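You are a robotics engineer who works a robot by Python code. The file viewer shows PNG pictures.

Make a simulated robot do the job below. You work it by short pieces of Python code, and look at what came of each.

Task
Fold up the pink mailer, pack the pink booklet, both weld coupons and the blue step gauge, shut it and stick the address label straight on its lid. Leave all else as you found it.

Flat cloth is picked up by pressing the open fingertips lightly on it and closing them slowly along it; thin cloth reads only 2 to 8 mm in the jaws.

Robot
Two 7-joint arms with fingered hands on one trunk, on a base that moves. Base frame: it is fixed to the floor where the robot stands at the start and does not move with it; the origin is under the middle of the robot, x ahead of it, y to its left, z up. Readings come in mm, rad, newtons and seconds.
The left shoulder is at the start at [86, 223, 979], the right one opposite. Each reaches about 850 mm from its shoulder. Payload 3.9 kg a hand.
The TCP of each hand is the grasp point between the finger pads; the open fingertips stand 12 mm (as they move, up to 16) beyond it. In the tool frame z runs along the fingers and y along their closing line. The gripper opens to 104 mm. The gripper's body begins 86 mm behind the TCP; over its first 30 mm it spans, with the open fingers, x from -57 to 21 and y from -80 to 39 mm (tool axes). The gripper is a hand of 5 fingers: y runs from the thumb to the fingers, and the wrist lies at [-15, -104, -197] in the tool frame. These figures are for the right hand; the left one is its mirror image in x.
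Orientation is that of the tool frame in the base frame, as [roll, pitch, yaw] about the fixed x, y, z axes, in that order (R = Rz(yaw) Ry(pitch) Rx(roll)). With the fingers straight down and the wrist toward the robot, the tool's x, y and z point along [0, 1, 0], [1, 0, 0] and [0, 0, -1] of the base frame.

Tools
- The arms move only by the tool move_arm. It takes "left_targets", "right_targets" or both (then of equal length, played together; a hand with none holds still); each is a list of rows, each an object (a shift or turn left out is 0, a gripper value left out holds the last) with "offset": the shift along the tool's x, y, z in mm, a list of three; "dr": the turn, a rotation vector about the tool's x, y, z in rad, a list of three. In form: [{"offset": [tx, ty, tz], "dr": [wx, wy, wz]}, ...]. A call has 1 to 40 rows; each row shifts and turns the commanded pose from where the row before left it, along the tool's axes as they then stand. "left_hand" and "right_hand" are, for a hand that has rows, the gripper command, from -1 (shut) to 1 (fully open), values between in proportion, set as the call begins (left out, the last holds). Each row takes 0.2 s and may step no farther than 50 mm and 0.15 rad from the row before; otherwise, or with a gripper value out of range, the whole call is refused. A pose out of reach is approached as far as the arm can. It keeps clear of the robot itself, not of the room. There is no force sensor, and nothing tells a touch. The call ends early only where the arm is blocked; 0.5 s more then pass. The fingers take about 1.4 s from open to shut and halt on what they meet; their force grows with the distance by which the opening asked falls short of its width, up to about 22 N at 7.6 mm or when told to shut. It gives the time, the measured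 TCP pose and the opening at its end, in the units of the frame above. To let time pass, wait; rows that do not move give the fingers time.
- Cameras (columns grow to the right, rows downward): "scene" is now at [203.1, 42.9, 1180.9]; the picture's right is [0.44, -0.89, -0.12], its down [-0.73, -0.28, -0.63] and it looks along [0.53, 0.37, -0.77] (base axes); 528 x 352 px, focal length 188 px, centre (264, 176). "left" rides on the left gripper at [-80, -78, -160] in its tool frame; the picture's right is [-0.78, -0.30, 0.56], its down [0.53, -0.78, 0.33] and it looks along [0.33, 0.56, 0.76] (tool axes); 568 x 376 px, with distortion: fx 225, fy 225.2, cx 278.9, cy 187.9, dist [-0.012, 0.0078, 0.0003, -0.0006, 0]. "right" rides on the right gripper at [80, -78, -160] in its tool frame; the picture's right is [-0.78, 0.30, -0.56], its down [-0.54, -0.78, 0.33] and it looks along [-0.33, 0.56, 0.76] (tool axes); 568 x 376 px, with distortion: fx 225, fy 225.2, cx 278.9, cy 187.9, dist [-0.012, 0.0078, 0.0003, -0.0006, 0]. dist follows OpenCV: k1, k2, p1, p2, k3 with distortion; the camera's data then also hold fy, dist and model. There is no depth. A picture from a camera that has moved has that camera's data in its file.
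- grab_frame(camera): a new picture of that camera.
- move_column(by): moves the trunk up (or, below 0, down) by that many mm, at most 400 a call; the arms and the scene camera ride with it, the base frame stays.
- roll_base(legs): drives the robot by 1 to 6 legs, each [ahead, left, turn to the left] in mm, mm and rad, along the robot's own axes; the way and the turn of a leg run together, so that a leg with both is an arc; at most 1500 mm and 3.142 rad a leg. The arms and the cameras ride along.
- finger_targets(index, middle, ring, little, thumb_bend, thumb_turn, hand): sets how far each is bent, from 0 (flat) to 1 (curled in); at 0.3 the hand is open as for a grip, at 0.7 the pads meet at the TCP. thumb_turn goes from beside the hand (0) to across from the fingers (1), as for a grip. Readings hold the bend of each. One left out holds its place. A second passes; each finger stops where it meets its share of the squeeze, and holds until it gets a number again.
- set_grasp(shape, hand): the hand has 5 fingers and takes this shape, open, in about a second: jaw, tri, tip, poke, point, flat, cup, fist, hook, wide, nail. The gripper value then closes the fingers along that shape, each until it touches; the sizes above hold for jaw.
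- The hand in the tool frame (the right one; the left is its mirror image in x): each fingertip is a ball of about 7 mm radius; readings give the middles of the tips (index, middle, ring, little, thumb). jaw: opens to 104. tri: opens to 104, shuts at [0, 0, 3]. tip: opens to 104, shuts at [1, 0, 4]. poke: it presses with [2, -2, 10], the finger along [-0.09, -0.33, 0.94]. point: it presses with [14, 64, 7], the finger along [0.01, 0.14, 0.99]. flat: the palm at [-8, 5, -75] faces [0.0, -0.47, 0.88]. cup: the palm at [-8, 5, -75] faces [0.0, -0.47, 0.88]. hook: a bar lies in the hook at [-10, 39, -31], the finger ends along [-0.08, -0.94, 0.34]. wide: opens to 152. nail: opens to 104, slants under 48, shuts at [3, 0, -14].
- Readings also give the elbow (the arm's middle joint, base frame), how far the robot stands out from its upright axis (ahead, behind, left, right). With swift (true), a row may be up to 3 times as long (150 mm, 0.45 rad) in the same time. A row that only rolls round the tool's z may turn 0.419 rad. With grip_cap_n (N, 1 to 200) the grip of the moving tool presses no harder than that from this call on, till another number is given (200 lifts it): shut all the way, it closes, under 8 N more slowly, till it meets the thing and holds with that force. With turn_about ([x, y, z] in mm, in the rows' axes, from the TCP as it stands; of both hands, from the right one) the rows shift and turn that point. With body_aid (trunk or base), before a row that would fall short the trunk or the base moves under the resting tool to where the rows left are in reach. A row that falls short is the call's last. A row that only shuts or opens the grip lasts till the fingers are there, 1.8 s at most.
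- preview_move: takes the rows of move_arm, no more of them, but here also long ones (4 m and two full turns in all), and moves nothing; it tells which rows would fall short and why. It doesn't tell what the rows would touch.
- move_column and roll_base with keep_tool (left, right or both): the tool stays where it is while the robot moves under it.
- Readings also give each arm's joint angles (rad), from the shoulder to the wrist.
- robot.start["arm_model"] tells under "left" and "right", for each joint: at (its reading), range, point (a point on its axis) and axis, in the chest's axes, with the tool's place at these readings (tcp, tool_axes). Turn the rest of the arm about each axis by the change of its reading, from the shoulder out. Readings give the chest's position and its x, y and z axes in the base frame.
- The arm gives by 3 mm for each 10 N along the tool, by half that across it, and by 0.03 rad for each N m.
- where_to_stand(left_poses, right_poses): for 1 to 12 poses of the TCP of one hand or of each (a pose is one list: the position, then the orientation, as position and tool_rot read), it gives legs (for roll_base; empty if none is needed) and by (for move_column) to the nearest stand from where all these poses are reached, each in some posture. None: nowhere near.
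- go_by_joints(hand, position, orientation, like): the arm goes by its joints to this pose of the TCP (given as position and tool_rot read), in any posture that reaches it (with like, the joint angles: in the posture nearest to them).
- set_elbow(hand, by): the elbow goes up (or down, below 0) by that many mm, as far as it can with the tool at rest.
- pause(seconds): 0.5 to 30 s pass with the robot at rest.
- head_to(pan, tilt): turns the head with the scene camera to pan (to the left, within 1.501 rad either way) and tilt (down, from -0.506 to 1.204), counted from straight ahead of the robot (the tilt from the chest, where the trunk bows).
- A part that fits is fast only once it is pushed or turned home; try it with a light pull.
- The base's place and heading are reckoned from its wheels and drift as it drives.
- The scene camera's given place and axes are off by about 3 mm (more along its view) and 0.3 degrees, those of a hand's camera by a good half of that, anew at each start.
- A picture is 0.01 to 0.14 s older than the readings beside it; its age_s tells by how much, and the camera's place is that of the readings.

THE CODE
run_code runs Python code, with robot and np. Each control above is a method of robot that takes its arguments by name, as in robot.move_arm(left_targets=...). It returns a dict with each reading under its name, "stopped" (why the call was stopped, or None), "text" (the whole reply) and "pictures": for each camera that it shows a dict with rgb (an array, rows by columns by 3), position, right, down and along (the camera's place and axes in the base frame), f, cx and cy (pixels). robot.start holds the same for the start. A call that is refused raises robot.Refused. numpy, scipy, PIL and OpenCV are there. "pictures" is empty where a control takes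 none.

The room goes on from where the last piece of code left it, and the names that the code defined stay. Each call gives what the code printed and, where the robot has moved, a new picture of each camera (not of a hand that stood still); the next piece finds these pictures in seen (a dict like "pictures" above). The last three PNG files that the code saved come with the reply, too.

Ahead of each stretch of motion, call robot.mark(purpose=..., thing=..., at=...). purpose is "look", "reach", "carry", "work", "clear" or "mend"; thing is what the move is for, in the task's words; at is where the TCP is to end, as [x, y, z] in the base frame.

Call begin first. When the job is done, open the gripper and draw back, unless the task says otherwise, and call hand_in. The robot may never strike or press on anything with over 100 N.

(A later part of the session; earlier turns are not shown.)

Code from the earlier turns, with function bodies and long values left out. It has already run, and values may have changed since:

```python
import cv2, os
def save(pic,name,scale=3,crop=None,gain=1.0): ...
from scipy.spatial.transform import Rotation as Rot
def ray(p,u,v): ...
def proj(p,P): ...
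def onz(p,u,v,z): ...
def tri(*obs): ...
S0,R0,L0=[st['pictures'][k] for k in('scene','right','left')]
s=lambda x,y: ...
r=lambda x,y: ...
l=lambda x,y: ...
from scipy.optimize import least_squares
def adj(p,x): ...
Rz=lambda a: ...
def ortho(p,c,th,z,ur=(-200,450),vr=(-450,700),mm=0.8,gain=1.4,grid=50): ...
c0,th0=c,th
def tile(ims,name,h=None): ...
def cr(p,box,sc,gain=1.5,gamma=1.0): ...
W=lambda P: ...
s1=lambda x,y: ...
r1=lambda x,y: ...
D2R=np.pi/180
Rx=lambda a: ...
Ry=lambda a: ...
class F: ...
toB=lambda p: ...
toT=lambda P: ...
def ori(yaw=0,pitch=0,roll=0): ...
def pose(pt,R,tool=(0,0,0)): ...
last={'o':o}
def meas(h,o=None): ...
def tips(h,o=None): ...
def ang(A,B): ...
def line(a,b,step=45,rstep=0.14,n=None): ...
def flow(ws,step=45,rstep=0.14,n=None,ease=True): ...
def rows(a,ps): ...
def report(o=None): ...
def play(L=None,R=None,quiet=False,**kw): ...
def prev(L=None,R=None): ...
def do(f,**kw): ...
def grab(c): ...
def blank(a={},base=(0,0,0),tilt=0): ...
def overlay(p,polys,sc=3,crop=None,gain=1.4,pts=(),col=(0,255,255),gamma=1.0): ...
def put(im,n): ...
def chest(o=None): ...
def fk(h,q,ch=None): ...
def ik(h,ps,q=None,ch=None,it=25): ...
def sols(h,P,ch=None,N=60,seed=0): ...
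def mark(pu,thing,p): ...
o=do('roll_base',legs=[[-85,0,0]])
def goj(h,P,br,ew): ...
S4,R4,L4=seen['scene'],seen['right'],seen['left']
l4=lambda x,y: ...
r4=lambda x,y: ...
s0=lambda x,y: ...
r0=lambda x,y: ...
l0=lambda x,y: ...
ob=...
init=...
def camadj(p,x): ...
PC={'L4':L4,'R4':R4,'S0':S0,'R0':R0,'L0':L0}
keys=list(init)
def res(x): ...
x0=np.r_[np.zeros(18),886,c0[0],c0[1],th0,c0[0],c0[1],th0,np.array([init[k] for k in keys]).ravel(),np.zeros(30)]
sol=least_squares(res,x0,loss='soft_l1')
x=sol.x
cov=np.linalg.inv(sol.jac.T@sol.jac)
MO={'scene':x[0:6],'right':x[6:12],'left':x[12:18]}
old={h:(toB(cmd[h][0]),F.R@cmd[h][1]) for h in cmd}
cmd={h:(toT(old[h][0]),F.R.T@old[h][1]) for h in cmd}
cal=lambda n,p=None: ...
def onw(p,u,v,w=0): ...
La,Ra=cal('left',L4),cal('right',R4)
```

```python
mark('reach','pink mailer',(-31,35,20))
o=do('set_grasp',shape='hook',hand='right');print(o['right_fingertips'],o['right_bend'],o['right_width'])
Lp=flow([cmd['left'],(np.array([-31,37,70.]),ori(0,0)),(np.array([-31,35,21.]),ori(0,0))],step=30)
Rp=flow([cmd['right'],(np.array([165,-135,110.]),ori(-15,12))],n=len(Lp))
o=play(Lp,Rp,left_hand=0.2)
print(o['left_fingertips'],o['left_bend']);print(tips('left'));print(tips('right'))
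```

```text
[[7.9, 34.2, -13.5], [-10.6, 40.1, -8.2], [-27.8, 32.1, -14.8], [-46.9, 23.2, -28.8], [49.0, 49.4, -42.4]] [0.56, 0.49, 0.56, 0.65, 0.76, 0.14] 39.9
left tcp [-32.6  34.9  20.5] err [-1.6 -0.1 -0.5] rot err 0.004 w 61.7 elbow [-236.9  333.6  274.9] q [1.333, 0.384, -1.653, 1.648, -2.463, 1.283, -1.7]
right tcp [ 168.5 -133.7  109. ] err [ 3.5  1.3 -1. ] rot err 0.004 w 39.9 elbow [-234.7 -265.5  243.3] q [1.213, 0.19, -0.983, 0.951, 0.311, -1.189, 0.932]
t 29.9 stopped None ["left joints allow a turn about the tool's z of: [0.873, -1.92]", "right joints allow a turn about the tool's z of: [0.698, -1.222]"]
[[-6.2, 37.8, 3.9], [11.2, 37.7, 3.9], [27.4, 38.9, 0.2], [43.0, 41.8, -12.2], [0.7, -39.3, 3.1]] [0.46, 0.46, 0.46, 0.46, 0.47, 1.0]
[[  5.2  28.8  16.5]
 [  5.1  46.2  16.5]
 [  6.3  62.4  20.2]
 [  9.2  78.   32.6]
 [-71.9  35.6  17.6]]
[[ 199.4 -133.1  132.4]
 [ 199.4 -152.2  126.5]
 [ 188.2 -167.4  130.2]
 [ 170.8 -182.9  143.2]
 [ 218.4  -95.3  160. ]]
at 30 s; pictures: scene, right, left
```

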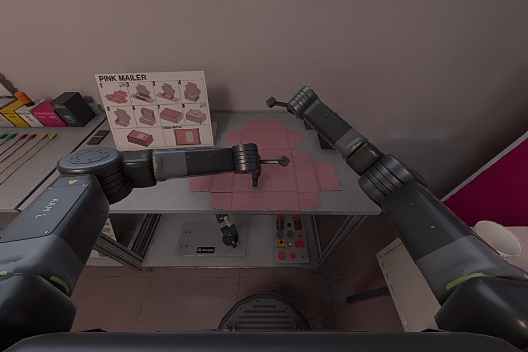

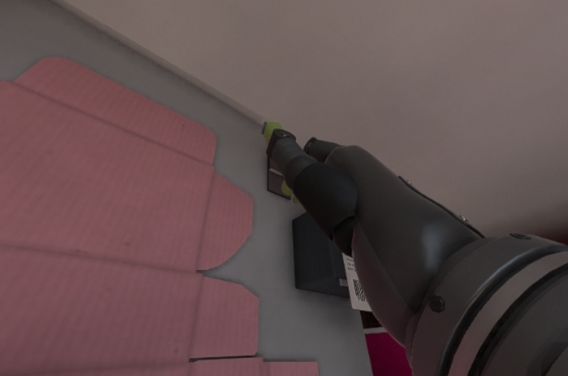

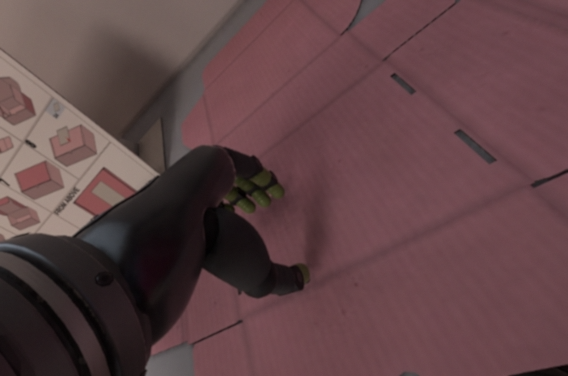

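```python
o=do('finger_targets',thumb_bend=0.0,thumb_turn=1.0,hand='right');print(o['right_fingertips'],o['right_bend']);report()
cmd={h:meas(h) for h in cmd}
mark('reach','pink mailer',(-31,35,8))
o=play(line(cmd['left'],(np.array([-31,35,8.]),ori(0,0.3)),step=5))
print(o['left_fingertips'],o['left_bend']);print(tips('left'))
```

```text
[[8.6, 33.8, -16.8], [-9.8, 37.5, -10.0], [-27.5, 31.5, -15.0], [-47.0, 21.7, -30.3], [90.1, -33.9, -35.4]] [0.59, 0.53, 0.58, 0.68, 0.33, 0.26]
left tcp [-32.5  34.9  20.5] err [-1.5 -0.1 -0.5] rot err 0.002 w 61.7 elbow [-236.9  333.6  274.9] q [1.333, 0.384, -1.653, 1.648, -2.463, 1.283, -1.7]
right tcp [ 166.7 -133.9  109.7] err [ 1.7  1.1 -0.3] rot err 0.004 w 92.6 elbow [-236.1 -265.7  244.8] q [1.215, 0.19, -0.983, 0.951, 0.312, -1.189, 0.932]
t 31.2 stopped None []
left tcp [-29.7  33.8  11.4] err [ 1.3 -1.2  3.4] rot err 0.004 w 61.4 elbow [-243.3  333.5  265.2] q [1.316, 0.379, -1.663, 1.627, -2.491, 1.262, -1.691]
right tcp [ 166.3 -134.1  109.8] err [-0.4 -0.2  0.1] rot err 0.002 w 108.1 elbow [-234.7 -264.1  243.6] q [1.215, 0.19, -0.983, 0.948, 0.312, -1.187, 0.93]
t 32.3 stopped None ["left joints allow a turn about the tool's z of: [0.873, -1.92]"]
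[[-6.2, 37.8, 3.9], [11.2, 37.7, 3.9], [27.4, 38.9, 0.2], [43.0, 41.8, -12.2], [0.7, -39.3, 3.1]] [0.46, 0.46, 0.46, 0.46, 0.47, 1.0]
[[  8.2  27.8   7.8]
 [  8.   45.2   7.8]
 [  9.1  61.4  11.5]
 [ 11.9  77.   23.9]
 [-68.9  34.4   8.1]]
at 32 s; pictures: scene, right, left
```

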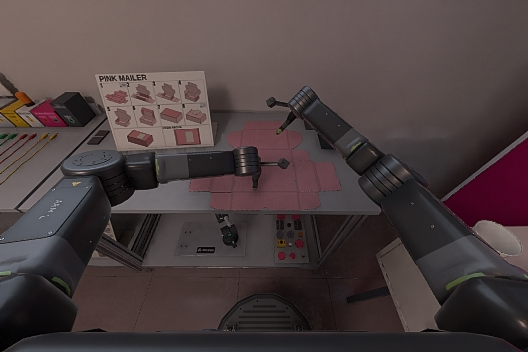

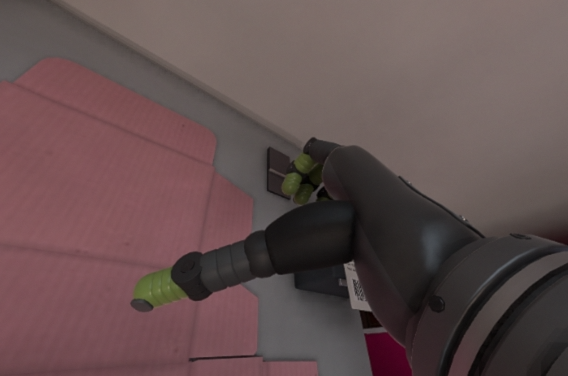

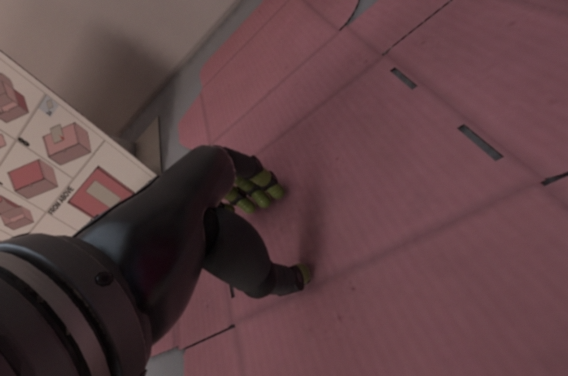

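```python
print(o['right_fingertips'],o['right_bend'])
cmd['right']=(np.array([165,-135,110.]),ori(-15,12))
cmd['left']=(np.array([-29.5,35,8.5]),ori(0,0.3))
mark('work','pink mailer',(-141.5,35,8.5))
o=play(flow([cmd['left'],(np.array([-141.5,35,8.5]),ori(0,0.0))],step=14))
print(o['left_fingertips'],o['left_bend']);print(tips('left'));print(o['right_fingertips'],o['right_bend'])
pp={k:cal(k,grab(k)) for k in('left','right','scene')}
B=blank(base=(-112,0,0))
tile([overlay(pp['left'],B,2,(200,0,568,376),1.8),overlay(pp['right'],B,2,(0,0,400,376),1.6)],'a.png')
put(overlay(pp['scene'],B,5,(160,100,400,260)),'b.png')
```

```text
[[8.6, 33.8, -16.8], [-9.8, 37.5, -10.0], [-27.5, 31.5, -15.0], [-47.0, 21.7, -30.3], [63.8, -74.8, -26.1]] [0.59, 0.53, 0.58, 0.67, 0.0, 0.55]
left tcp [-139.7   35.6   12.7] err [1.8 0.6 4.2] rot err 0.016 w 60.7 elbow [-254.1  352.7  249.8] q [1.264, 0.45, -1.707, 2.028, -2.615, 1.515, -1.457]
right tcp [ 166.5 -134.   109.9] err [ 1.5  1.  -0.1] rot err 0.004 w 97.4 elbow [-232.3 -267.6  245.3] q [1.232, 0.199, -1.014, 0.951, 0.339, -1.189, 0.944]
t 34.8 stopped None ["left joints allow a turn about the tool's z of: [1.222, -5.061]"]
[[-6.1, 39.3, 3.8], [11.4, 37.6, 2.5], [27.4, 38.9, 0.2], [43.0, 41.8, -12.2], [0.4, -37.4, 2.7]] [0.46, 0.46, 0.46, 0.46, 0.48, 1.0]
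[[-100.3   29.7    9.6]
 [-102.1   47.2   10.8]
 [-100.9   63.2   13.1]
 [ -98.3   78.8   25.5]
 [-177.1   35.9    9.4]]
[[8.6, 33.8, -16.8], [-9.8, 37.5, -10.0], [-27.5, 31.5, -15.0], [-47.0, 21.7, -30.3], [2.1, -78.2, -7.0]] [0.59, 0.53, 0.58, 0.67, 0.0, 0.97]
at 35 s; pictures: scene, right, left, a.png, b.png
```

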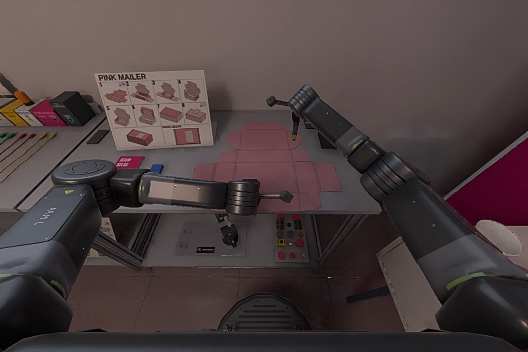

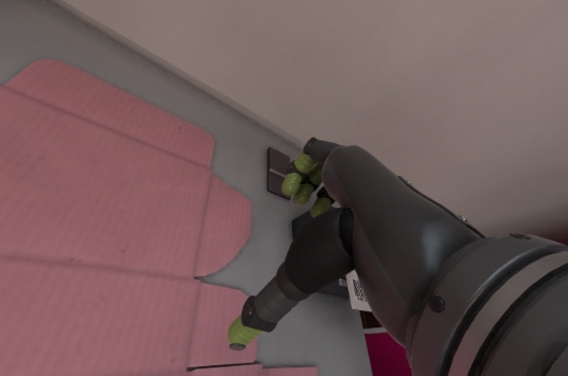

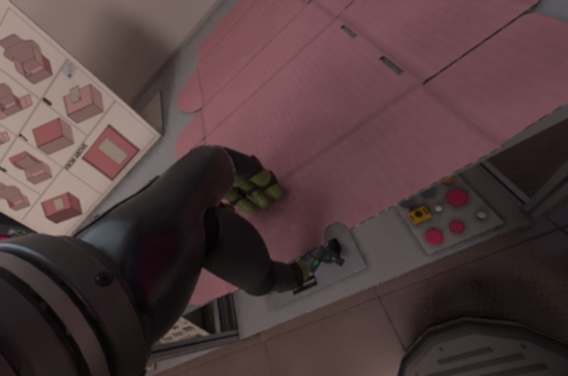

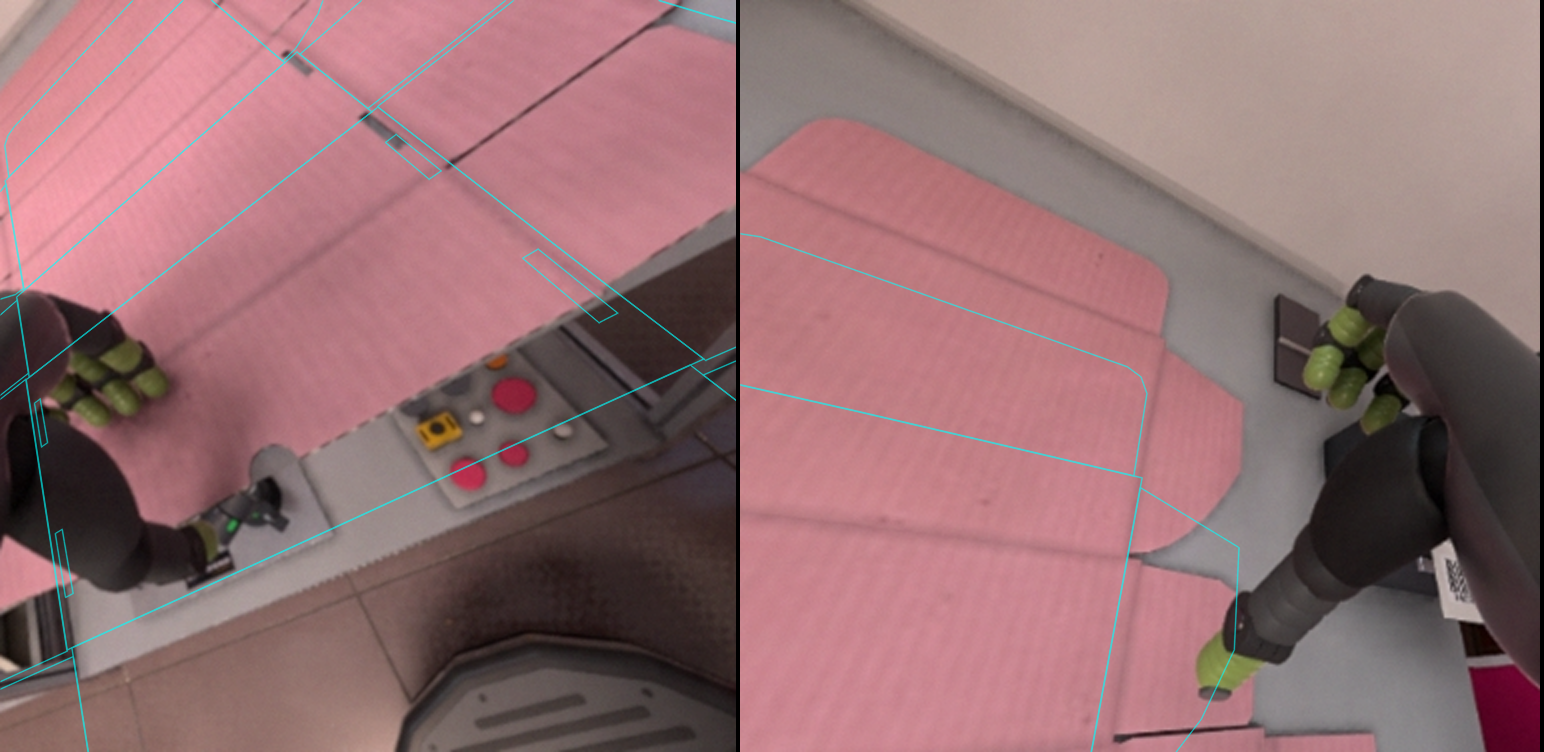

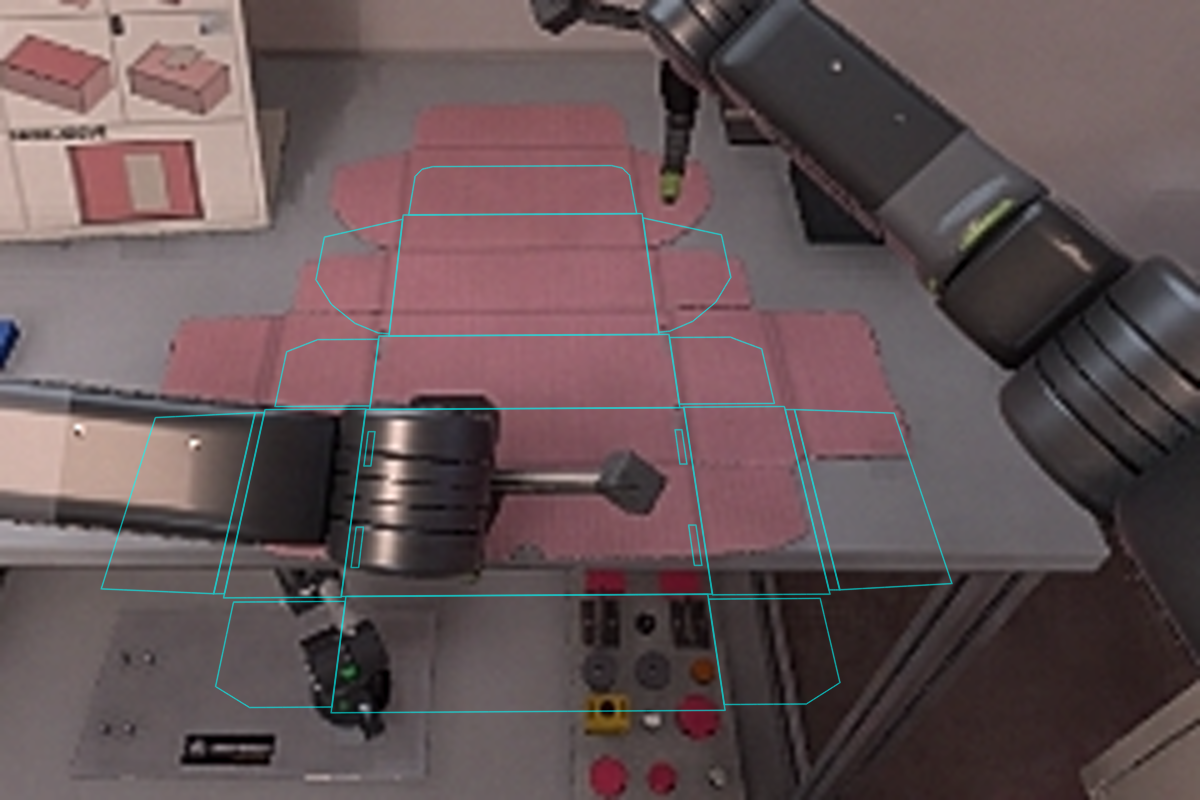

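```python
La=pp['left'];Ra=pp['right']
print('slotRB',onw(La,200+298/2,63/2),'slotRF',onw(La,200+381/2,131/2),'slitRF',onw(La,200+448/2,166/2),'notch',onw(La,200+268/2,444/2))
print('w2',onw(Ra,(1243-740)/2,404/2),'slitRB',onw(Ra,(1116-740)/2,738/2))
tile([cr(La,(215,150,345,310),6,2.2,0.8),cr(Ra,(255,120,355,230),8,1.8,0.7)],'a.png')
```

```text
slotRB [  33.  -113.1    0. ] slotRF [ -48.1 -113.3    0. ] slitRF [ -86.4 -118.8    0. ] notch [-151.    -3.3    0. ]
w2 [ 268.5 -174.7    0. ] slitRB [  72.9 -118.6    0. ]
at 35 s; pictures: a.png
```

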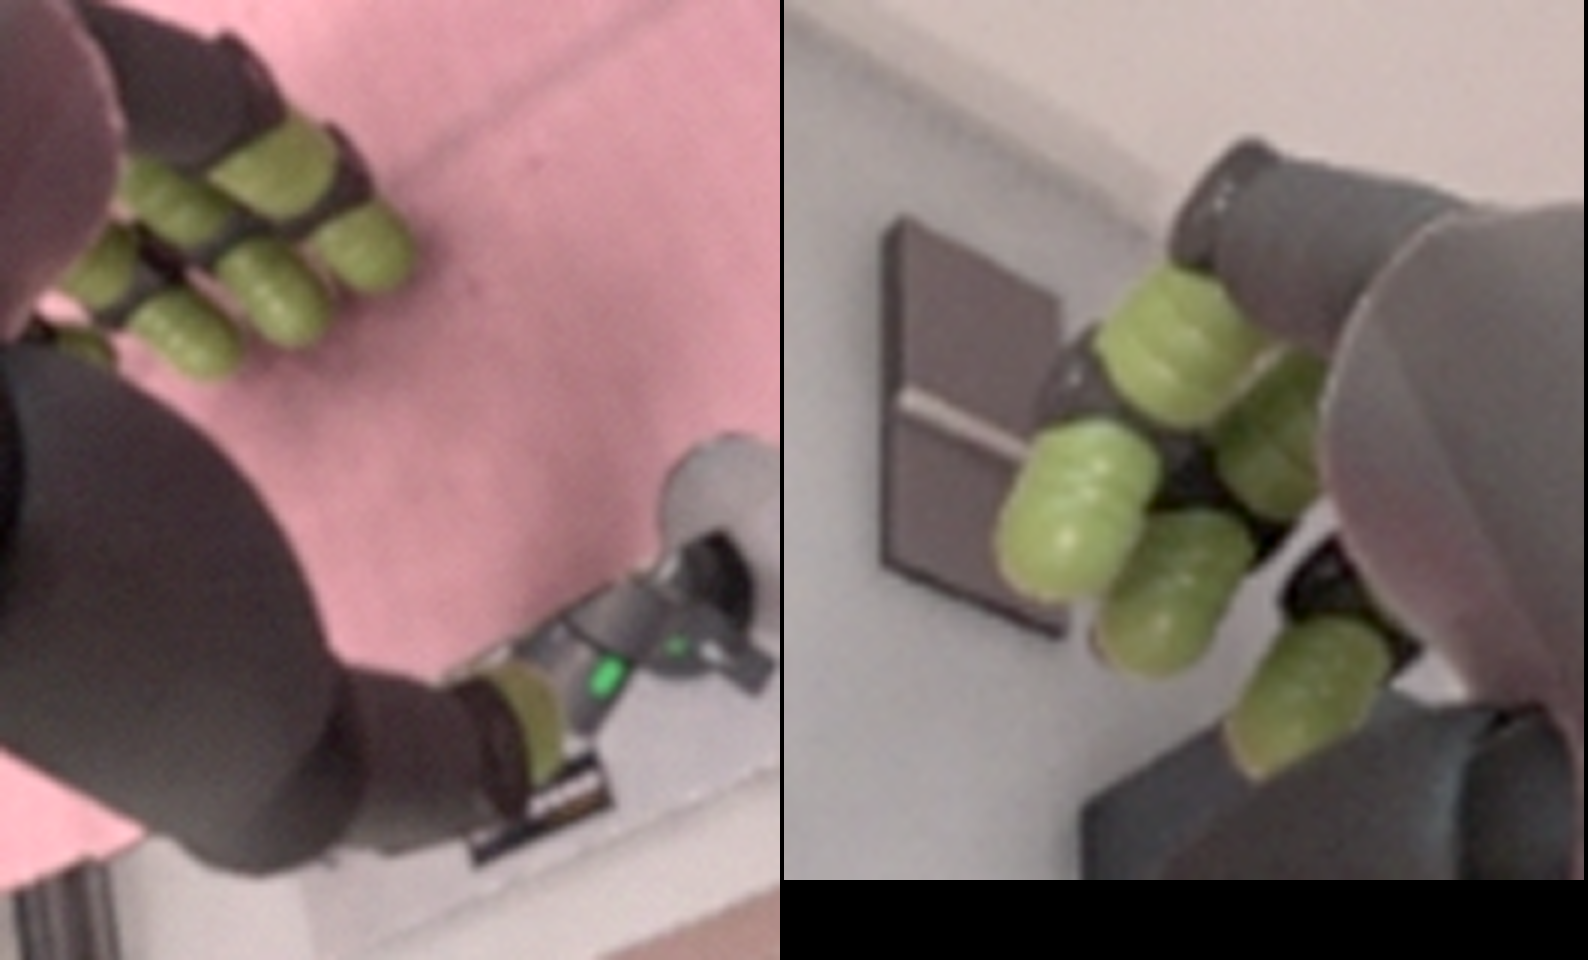

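```python
FL=(11,106,-19)
Rh=ori(-55,-3)
hov=pose((5,25,48),Rh,FL)
Lp=flow([cmd['left'],(np.array([-135,45,32.]),ori(-6,0)),hov],step=35)
prev(L=Lp+[pose((5,25,5),Rh,FL),pose((-100,25,5),Rh,FL),pose((-185,25,0),Rh,FL)])
print([(np.round(q,2).tolist(),round(e,1)) for q,e,_ in ik('left',Lp+line(hov,pose((-185,25,0),Rh,FL)))][::3])
mark('mend','pink mailer',hov)
o=play(Lp)
o=do('set_grasp',shape='flat',hand='left');print(o['left_fingertips'],o['left_bend']);print(tips('left'))
```

```text
left hand would fall short: row 10 (row 10: joint 7 at its end (1 is at the shoulder); short by 11.0 mm and 0.0 rad; another posture of the arm reaches the last pose; with body_aid the robot looks for a place from which the rows are in reach)
left fingertips at the last pose, as now bent (base frame): [[252.0, 125.0, 863.0], [260.0, 139.0, 864.0], [270.0, 152.0, 867.0], [281.0, 164.0, 879.0], [192.0, 172.0, 868.0]]
[([1.37, 0.49, -1.75, 2.05, -2.53, 1.42, -1.5], np.float64(0.0)), ([1.45, 0.66, -1.79, 2.0, -2.39, 1.04, -1.96], np.float64(0.0)), ([1.55, 0.72, -1.88, 1.82, -1.99, 0.71, -2.61], np.float64(0.0)), ([1.59, 0.75, -1.97, 1.84, -1.82, 0.61, -2.89], np.float64(0.0)), ([1.41, 0.89, -1.94, 2.21, -2.34, 0.73, -2.49], np.float64(0.0))]
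left tcp [-65.7 106.4  35.4] err [-0.4  0.2  0.9] rot err 0.011 w 61.7 elbow [-267.   397.4  399.7] q [1.805, 0.602, -2.243, 1.712, -1.543, 0.422, -3.002]
right tcp [ 166.8 -134.   109.5] err [ 1.8  1.  -0.5] rot err 0.004 w 97.4 elbow [-231.8 -266.5  246.8] q [1.229, 0.199, -1.014, 0.951, 0.337, -1.187, 0.946]
t 38.1 stopped None ["left joints allow a turn about the tool's z of: [0.0, 0.0]"]
[[-10.5, 91.3, -19.0], [11.1, 103.6, -17.2], [32.5, 95.8, -21.1], [54.4, 72.1, -33.6], [-47.5, 53.3, -46.0]] [0.05, 0.02, 0.01, 0.05, 0.33, 0.07]
[[-21.9  25.3  50.6]
 [  2.8  27.9  48.3]
 [ 15.7  46.5  52.8]
 [ 20.1  77.9  66.6]
 [-73.4  33.4  79.3]]
at 39 s; pictures: scene, left
```

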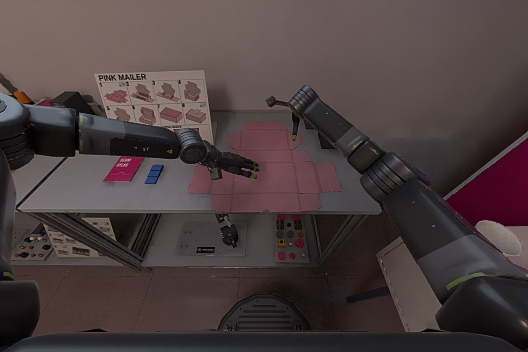

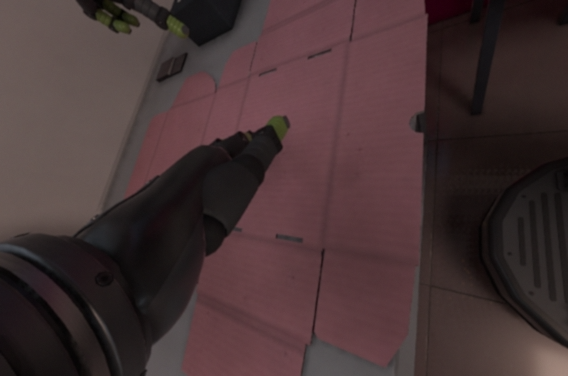

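```python
q0=np.array(last['o']['left_joint angles']);TP=np.array(last['o']['left_fingertips'])
hov2=pose((5,25,70),Rh,FL)
S=sorted([x for x in sols('left',hov2,N=150) if x[0][5]<0 and x[2]>0.3],key=lambda x:x[1][2])
for q1,el,m in S[::3]:
    lo=[]
    for t in np.linspace(0,1,21):
        p,Rm,pts,_=fk('left',q0+(q1-q0)*t);lo.append((TP@Rm.T+p)[:,2].min())
    print(np.round(q1,2).tolist(),el,'lowest tip',round(min(lo)),round(max(lo)))
```

```text
[0.6, 0.18, -0.27, 1.72, 0.69, -1.71, -0.46] [-342.9  277.5   89.3] lowest tip 48 294
[0.67, 0.35, -0.47, 1.72, 0.86, -1.56, -0.31] [-334.   329.6  113.2] lowest tip 48 242
[0.7, 0.4, -0.53, 1.72, 0.91, -1.52, -0.28] [-331.1  342.8  122.1] lowest tip 48 229
[0.75, 0.47, -0.63, 1.72, 0.98, -1.45, -0.22] [-326.3  362.4  138.4] lowest tip 48 210
[0.77, 0.49, -0.67, 1.72, 1.0, -1.42, -0.21] [-324.6  368.6  144.3] lowest tip 48 204
[0.94, 0.63, -0.94, 1.72, 1.14, -1.23, -0.1] [-312.   404.7  192.4] lowest tip 48 165
[1.01, 0.66, -1.05, 1.72, 1.19, -1.17, -0.07] [-307.8  413.2  209.7] lowest tip 48 154
[1.21, 0.73, -1.34, 1.72, 1.3, -1.0, -0.0] [-296.8  428.   258.3] lowest tip 48 128
[1.33, 0.74, -1.5, 1.72, 1.36, -0.91, 0.02] [-291.2  431.   284.3] lowest tip 48 115
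[1.84, 0.62, -2.23, 1.72, 1.7, -0.46, 0.06] [-268.5  401.3  406.8] lowest tip 48 72
at 39 s; pictures: none, as the robot has not moved
```

```python
mark('mend','pink mailer',hov2)
o=do('go_by_joints',hand='left',position=toB(hov2[0]).tolist(),orientation=Rot.from_matrix(F.R@hov2[1]).as_euler('xyz').tolist(),like=[1.21,0.73,-1.34,1.72,1.3,-1.0,0.0]);cmd['left']=hov2
report();print(o['left_fingertips']);print(tips('left'))
FL=tuple(o['left_fingertips'][1])
Rh=ori(-55,-3,2)
print(np.array(o['left_fingertips'])@Rh.T)
P1=pose((5,25,4.5),Rh,FL)
prev(L=[P1,pose((-100,25,5),Rh,FL),pose((-185,25,0),Rh,FL)])
mark('reach','pink mailer',P1)
o=play(line(cmd['left'],pose((5,25,20),Rh,FL),step=25)+line(pose((5,25,20),Rh,FL),P1,step=6))
print(o['left_fingertips']);print(tips('left'))
```

```text
left tcp [-65.8 106.3  55.3] err [-0.5  0.1 -1.2] rot err 0.002 w 96.0 elbow [-301.1  427.8  255. ] q [1.206, 0.723, -1.328, 1.723, 1.286, -1.009, 0.009]
right tcp [ 166.8 -133.5  109.8] err [ 1.8  1.5 -0.2] rot err 0.004 w 97.4 elbow [-233.9 -268.3  246.2] q [1.234, 0.201, -1.019, 0.953, 0.342, -1.189, 0.948]
t 44.0 stopped None []
[[-11.2, 96.3, -25.3], [10.7, 106.8, -19.4], [32.6, 94.2, -19.6], [55.0, 76.0, -36.7], [-39.9, 56.9, -47.5]]
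[[-18.9  20.1  75.6]
 [  4.9  24.4  69.2]
 [ 15.5  47.2  70. ]
 [ 23.9  74.3  88.1]
 [-64.4  34.8  99.8]]
[[ 46.2 -86.7  19.8]
 [ 70.1 -82.3  14.1]
 [ 80.8 -59.5  15.8]
 [ 88.7 -32.9  34.6]
 [  0.1 -72.3  43. ]]
every row is in reach
left fingertips at the last pose, as now bent (base frame): [[297.0, 88.0, 889.0], [316.0, 100.0, 883.0], [319.0, 125.0, 885.0], [317.0, 153.0, 904.0], [248.0, 85.0, 911.0]]
left tcp [-65.4 107.6 -11.1] err [-0.3  0.3 -1.4] rot err 0.007 w 96.0 elbow [-309.5  422.6  226.6] q [1.089, 0.698, -1.368, 1.67, 1.15, -0.887, 0.0]
right tcp [ 166.8 -133.5  109.7] err [ 1.8  1.5 -0.3] rot err 0.004 w 97.4 elbow [-233.9 -268.3  246.2] q [1.234, 0.201, -1.019, 0.951, 0.342, -1.187, 0.948]
t 45.8 stopped None ["left joints allow a turn about the tool's z of: [2.618, -2.967]"]
[[-11.2, 96.3, -25.3], [11.5, 106.6, -21.2], [32.6, 94.2, -19.6], [55.0, 76.0, -36.7], [-39.9, 56.9, -47.5]]
[[-18.9  21.2   9.2]
 [  5.6  26.2   5.4]
 [ 15.6  48.5   5.2]
 [ 23.3  75.3  24. ]
 [-65.2  35.4  32.2]]
at 46 s; pictures: scene, left
```

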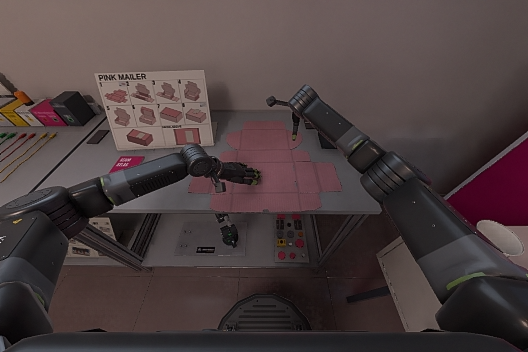

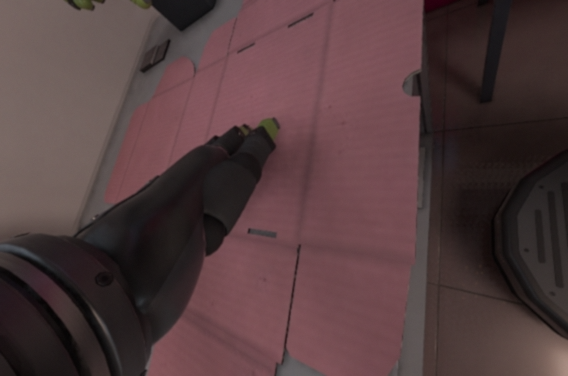

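```python
P2=pose((5,25,0),Rh,FL);P3=pose((-35,25,0),Rh,FL)
mark('work','pink mailer',pose((-100,25,0),Rh,FL))
o=play(line(P1,P2,step=5)+line(P2,P3,step=12))
print(o['left_fingertips']);print(tips('left'))
def look(*cs): return {k:cal(k,grab(k)) for k in (cs or ('left','right','scene'))}
pp=look()
B=blank(base=(-47,0,0))
tile([overlay(pp['left'],B,2,(100,0,500,376),1.6),overlay(pp['right'],B,2,(0,0,400,376),1.6)],'a.png')
```

```text
left tcp [-104.1  106.9  -11.8] err [ 1.  -0.4  2.4] rot err 0.020 w 96.0 elbow [-323.6  442.3  225.6] q [1.04, 0.768, -1.368, 1.833, 1.044, -0.892, 0.119]
right tcp [ 166.5 -133.5  109.9] err [ 1.5  1.5 -0.1] rot err 0.004 w 97.4 elbow [-233.9 -268.3  246.2] q [1.234, 0.199, -1.019, 0.949, 0.342, -1.187, 0.948]
t 47.3 stopped None ["left joints allow a turn about the tool's z of: [2.967, -2.793]"]
[[-11.2, 96.3, -25.3], [11.3, 106.8, -19.9], [32.6, 94.3, -19.4], [55.0, 76.0, -36.7], [-39.9, 56.9, -47.5]]
[[ -57.7   20.8    9.7]
 [ -33.2   25.5    4.9]
 [ -23.1   48.     5.7]
 [ -15.8   75.    24.6]
 [-104.3   35.    32. ]]
at 47 s; pictures: scene, left, a.png
```

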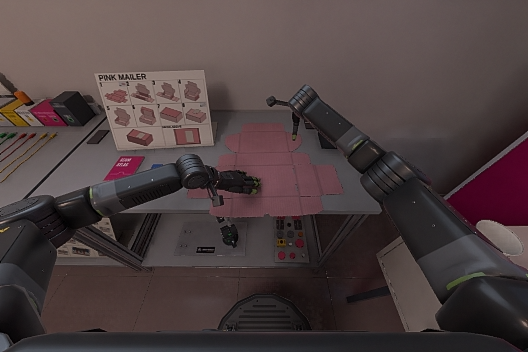

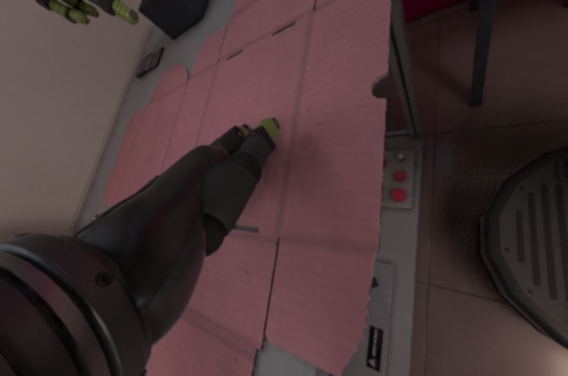

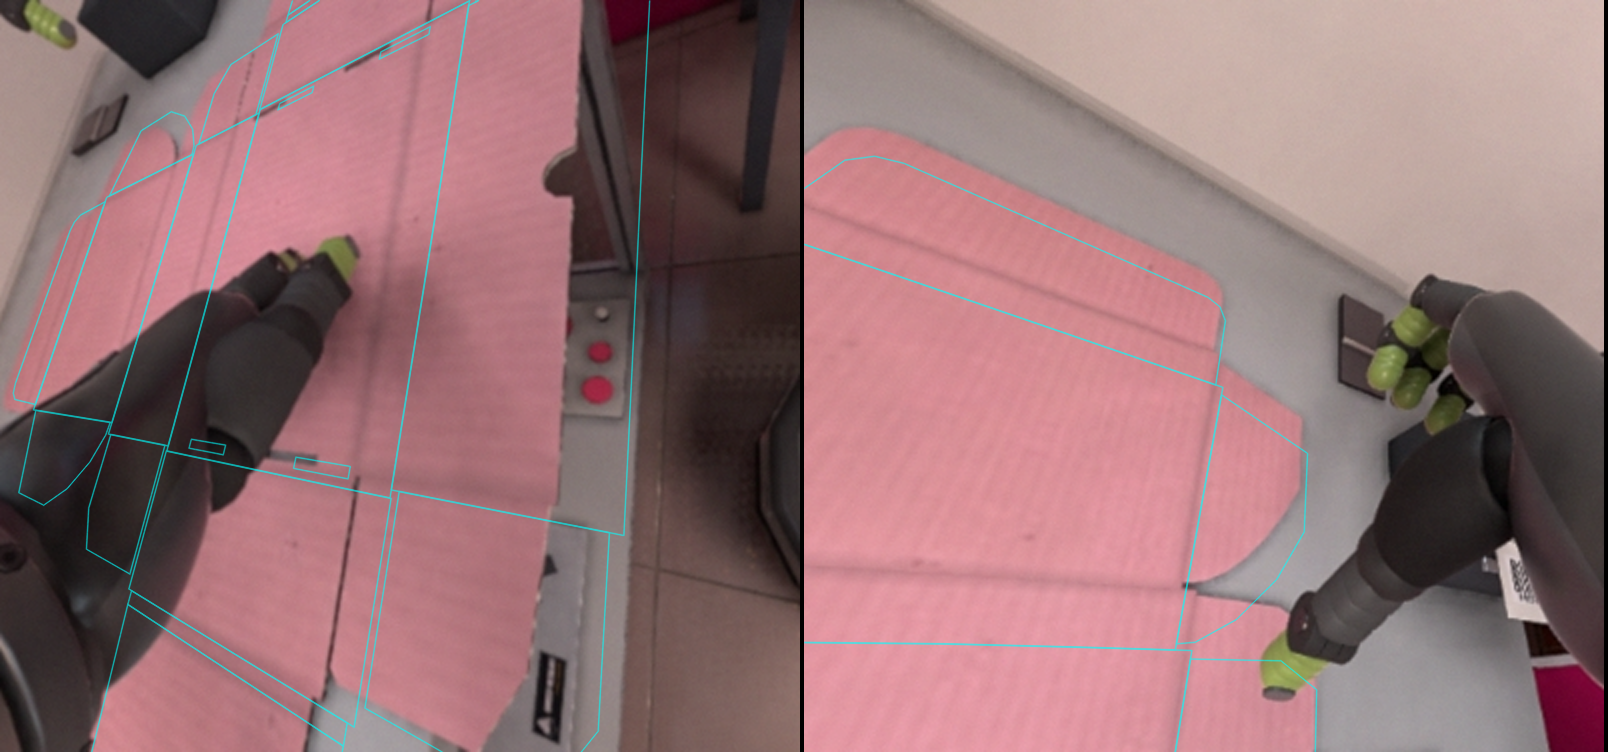

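```python
from scipy.optimize import minimize
def pinkness(p):
    im=cv2.GaussianBlur(p['rgb'].astype(np.float32),(0,0),0.5);r,g,b=im[...,0],im[...,1],im[...,2];s=r+g+b+1
    c=(r+b-2*g)/s
    ok=(s>np.percentile(s,60)*0.55)&(c>-0.02)
    return np.clip((c-0.07)/0.10,0,1),ok
def sil(p,B,ss=3):
    h,w=p['rgb'].shape[:2];m=np.zeros((h*ss,w*ss),np.uint8)
    for k,P in B.items():
        if k.startswith('slot'):continue
        Q=np.vstack([np.linspace(a,b,4,endpoint=False) for a,b in zip(P,np.roll(P,-1,0))]);uv=proj(p,toB(Q))
        uv=uv[np.isfinite(uv).all(1)]
        if len(uv)>2: cv2.fillPoly(m,[np.clip((uv*ss-0.5)*16,-3e5,3e5).astype(np.int32)],255,cv2.LINE_8,4)
    return cv2.resize(m,(w,h),interpolation=cv2.INTER_AREA).astype(np.float32)/255
BX={'base':[-22,0,0],'tilt':0};AN={}
def model(**kw):
    a={**AN,**kw};return blank(a,BX['base'],BX['tilt'])
def fit(pp,free=(),base=True,upd=True,step=3):
    pk={k:pinkness(p) for k,p in pp.items()}
    def un(x):
        b=list(x[:3]*[1,1,0.4]+BX['base']) if base else BX['base'];y=x[3:] if base else x
        a=dict(AN);t=BX['tilt']
        for k,v in zip(free,y):
            if k=='tilt': t=t+v*0.5
            else: a[k]=a.get(k,0)+v
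        return a,b,t
    def cost(x):
        B=blank(*un(x));return sum((np.abs(cv2.GaussianBlur(sil(pp[k],B,2),(0,0),0.7)-pk[k][0])*pk[k][1]).sum() for k in pp)
    n=3*base+len(free);x=np.zeros(n)
    for s_ in(step,1): x=minimize(cost,x,method='Nelder-Mead',options=dict(initial_simplex=np.vstack([x,x+s_*np.eye(n)]),xatol=0.15,fatol=0.5,maxfev=60*n)).x
    a,b,t=un(x);print('base',np.round(b,1),'tilt',round(t,1),{k:round(float(v),1) for k,v in a.items()})
    if upd: AN.update(a);BX['base']=b;BX['tilt']=t
def show(pp,B=None,name='a.png',sc=2,raw=False):
    B=B or model();B={} if raw else B
    ims=[overlay(pp[k],B,sc*1.4/2,None,1.6) for k in('left','right') if k in pp]
    top=np.hstack(ims) if ims else None
    if 'scene' in pp:
        s_=overlay(pp['scene'],B,4,(160,90,400,260),1.6)
        if top is None: top=s_
        else:
            w=max(top.shape[1],s_.shape[1]);top=np.vstack([np.pad(i,((0,0),(0,w-i.shape[1]),(0,0))) for i in(top,s_)])
    put(top,name)
import time;t0=time.time();fit(pp);print(time.time()-t0);show(pp)
```

```text
base [-25.3  -0.6   1.6] tilt 0 {}
1.6454145908355713
at 47 s; pictures: a.png
```

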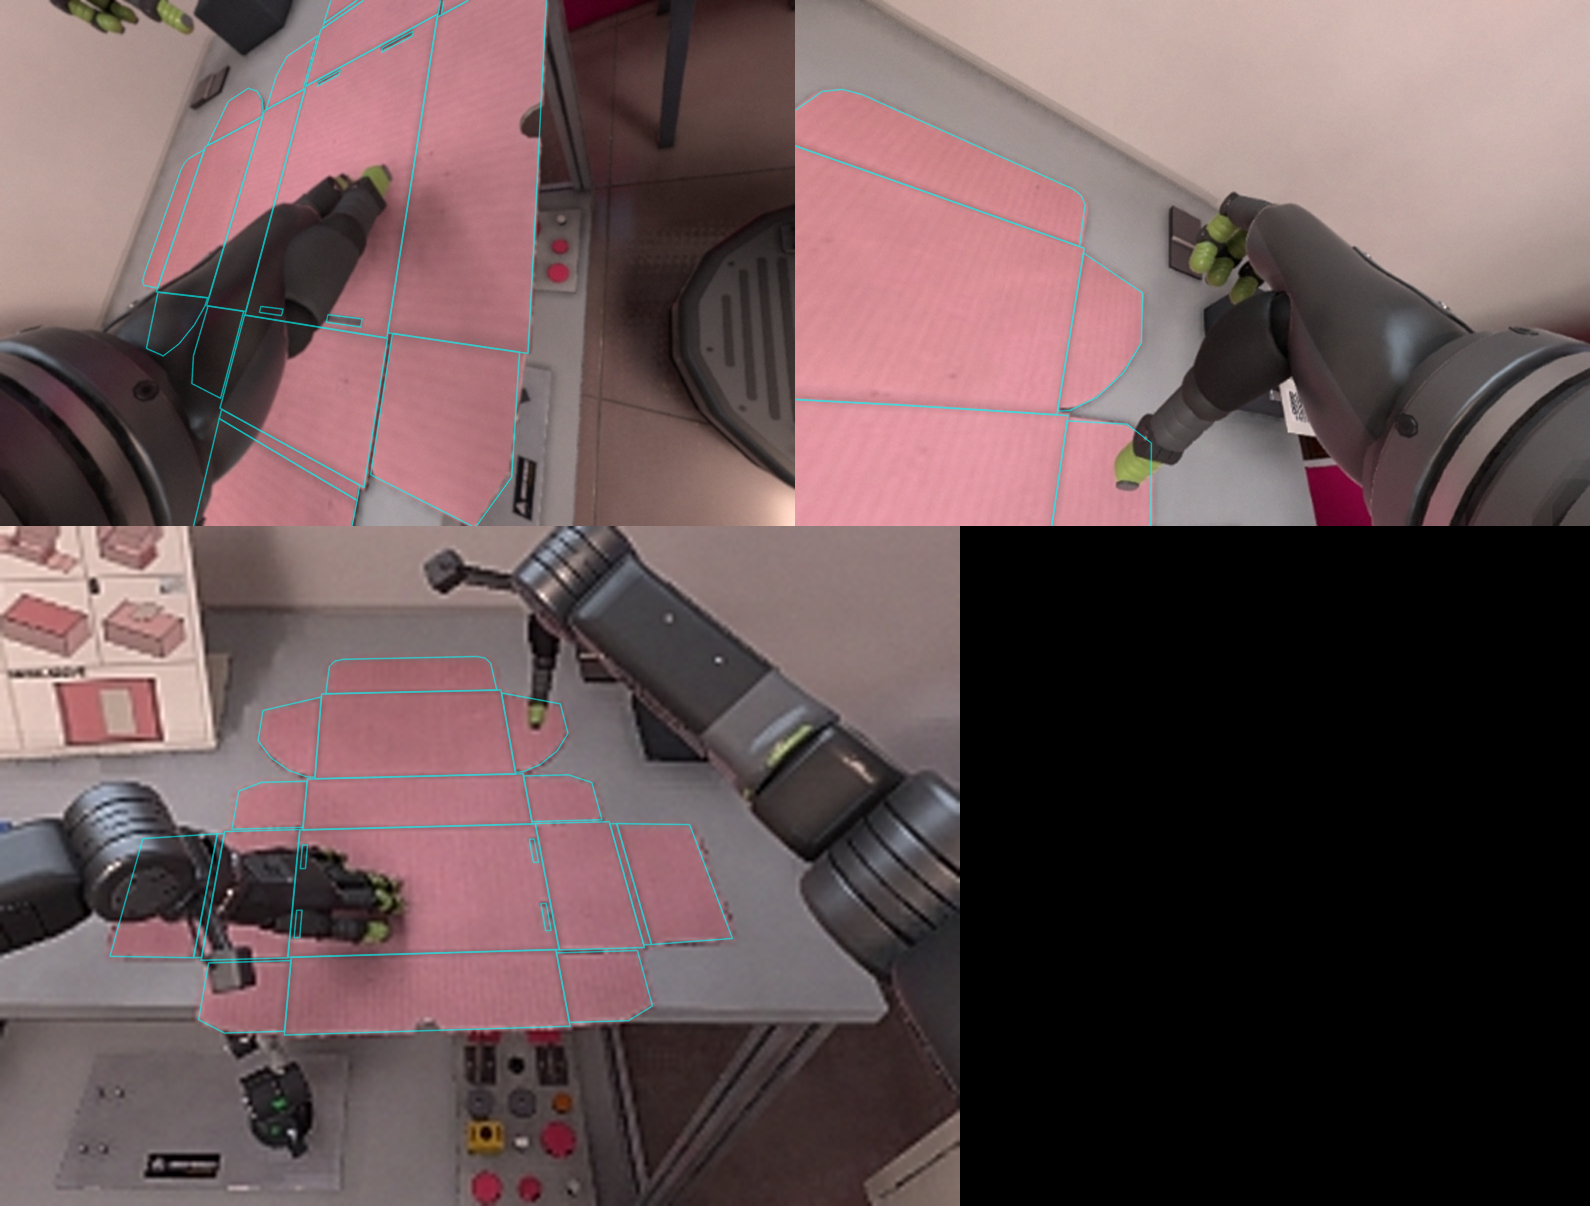

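```python
MCP=np.array([[8,24,-88],[-11,29,-84],[-30,25,-85],[-47,17,-93.]]);FLEN=[96,101,96,83]
def handpts(h,tp):
    m=np.array([1,1,1.]) if h=='right' else np.array([-1,1,1.]);tp=np.array(tp,float)*m;S=[];N=[]
    def cap(a,b,r0,r1,n):
        k=max(2,int(np.linalg.norm(b-a)/7))
        for t in np.linspace(0,1,k): S.append(np.r_[(a+(b-a)*t)*m,r0+(r1-r0)*t]);N.append(n)
    for i in range(4):
        a,b=MCP[i],tp[i];d=np.linalg.norm(b-a);e=(b-a)/d;nr=np.array([0,e[2],-e[1]]);hh=np.sqrt(max(FLEN[i]**2-d*d,0))/2*0.9
        pip=a+e*d*0.42+nr*hh;dip=a+e*d*0.78+nr*hh*0.65;n='imrl'[i]
        cap(a,pip,10.5,9.5,n+'1');cap(pip,dip,9,8.5,n+'2');cap(dip,b,8,7,n+'3');cap(a,np.array([-15+(a[0]+19)*0.6,-40,-140]),13,18,'palm')
    a,b=np.array([5,-38,-125.]),tp[4];mid=a+(b-a)*0.45+np.array([8,-8,0.])
    cap(a,mid,19,15,'t1');cap(mid,b,11,7.5,'t2')
    cap(np.array([-15,-50,-150.]),np.array([-15,-104,-197.]),34,47,'wrist');cap(np.array([10,-75,-170.]),np.array([80,-78,-160.]),10,10,'cam');S.append(np.r_[np.array([82,-84,-168.])*m,22]);N.append('cam')
    return np.array(S),np.array(N)
def place(h,P,tp=None):
    S,N=handpts(h,tp if tp is not None else last['o'][h+'_fingertips']);return S[:,:3]@P[1].T+P[0],S[:,3],N
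def dpoly(X,P):
    n=np.cross(P[1]-P[0],P[2]-P[1]);n=n/np.linalg.norm(n) if np.linalg.norm(n)>1e-6 else n
    n=sum(np.cross(a-P[0],b-P[0]) for a,b in zip(P[1:],P[2:]));n/=np.linalg.norm(n)
    ins=np.ones(len(X),bool);d=np.full(len(X),1e9)
    for a,b in zip(P,np.roll(P,-1,0)):
        ins&=(np.cross(b-a,X-a)@n)>=0;t=np.clip((X-a)@(b-a)/((b-a)@(b-a)),0,1);d=np.minimum(d,np.linalg.norm(X-a-t[:,None]*(b-a),axis=1))
    return np.where(ins,np.abs((X-P[0])@n),d)
def dbox(X,lo,hi): return np.linalg.norm(np.maximum(np.maximum(np.array(lo)-X,X-np.array(hi)),0),axis=1)
ENV={'table':((-154,-387,-35),(480,830,-2)),'disp':((115,-380,0),(265,-250,78)),'desk':((-900,-1000,-200),(-215,-435,8)),'cups':((-470,-630,0),(-245,-500,120))}
CARD=np.array([[178,228,0],[148,648,0],[255,655,300],[285,235,300.]])
def gaps(h,P,B=None,tp=None,lim=12,other=None,skip=()):
    X,r,N=place(h,P,tp);out=[]
    obs={k:dpoly(X,Q) for k,Q in (B or {}).items() if not k.startswith('slot')};obs.update({k:dbox(X,*b) for k,b in ENV.items()});obs['card']=dpoly(X,CARD)
    if other is not None:
        Y,ry,_=other;obs['hand']=(np.linalg.norm(X[:,None]-Y[None],axis=2)-ry).min(1)
    for k,d in obs.items():
        d=d-r;i=d.argmin()
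        if d[i]<lim and k not in skip: out.append('%s-%s %.0f'%(k,N[i],d[i]))
    return out
def drawhand(p,im,h,P,sc,crop,tp=None):
    X,r,N=place(h,P,tp);uv=(proj(p,toB(X))-crop[:2])*sc;z=(toB(X)-p['position'])@p['along']
    for a,rr,zz in zip(uv[::2],r[::2],z[::2]):
        if np.isfinite(a).all(): cv2.circle(im,tuple(a.astype(int)),int(rr/zz*p['f']*sc),(255,255,0),1)
cropS=(160,90,400,260);im=overlay(pp['scene'],{},6,cropS,1.8)
for h in cmd: drawhand(pp['scene'],im,h,meas(h),6,cropS)
put(im,'a.png')
def bp(u,v,w=0): return Rz(BX['base'][2]*D2R)@np.array([u,v,w],float)+[BX['base'][0],BX['base'][1],0]
FLATL=np.array([[-11.2,96.3,-25.3],[10.7,106.8,-19.4],[32.6,94.2,-19.6],[55,76,-36.7],[-39.9,56.9,-47.5]]);FLATR=FLATL*[-1,1,1];FR=tuple(FLATR[1]);FL=tuple(FLATL[1])
RhL=ori(-85,-3,2);HL=pose(bp(28,-5,0),RhL,FL)
RR=ori(38,18)
print(FLATR@RR.T-RR@FR)
def wallpt(a,r,off): return bp(-77.5-r*np.cos(a*D2R)-off*np.sin(a*D2R),-25,r*np.sin(a*D2R)-off*np.cos(a*D2R))
for a in(0,20,45,70,90,110,125):
    P=pose(wallpt(a,66 if a<30 else 60,14),RR,FR);B=model(f=a)
    print(a,P[0],gaps('right',P,B,FLATR,other=place('left',HL)),gaps('left',HL,B,skip=('floor','table')))
```

```text
[[-22.8  10.    2.4]
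 [  0.    0.    0. ]
 [  4.  -24.7  -3.7]
 [ -0.  -56.2   6.9]
 [-75.4   5.3  11.3]]
0 [-250.   -79.9  -65.5] ['f-r2 -3', 'table-r3 3'] []
20 [-250.8  -80.   -42. ] ['f-l3 1', 'table-r3 6'] []
45 [-236.3  -79.6  -18.9] ['f-l3 3'] []
70 [-217.7  -79.1    0.1] ['f-r3 5'] []
90 [-198.   -78.5    8.5] ['f-r3 4'] []
110 [-176.6  -77.9    9.7] ['f-r3 3'] []
125 [-161.1  -77.5    5.7] ['f-r3 2'] ['f-t2 2']
at 47 s; pictures: a.png
```

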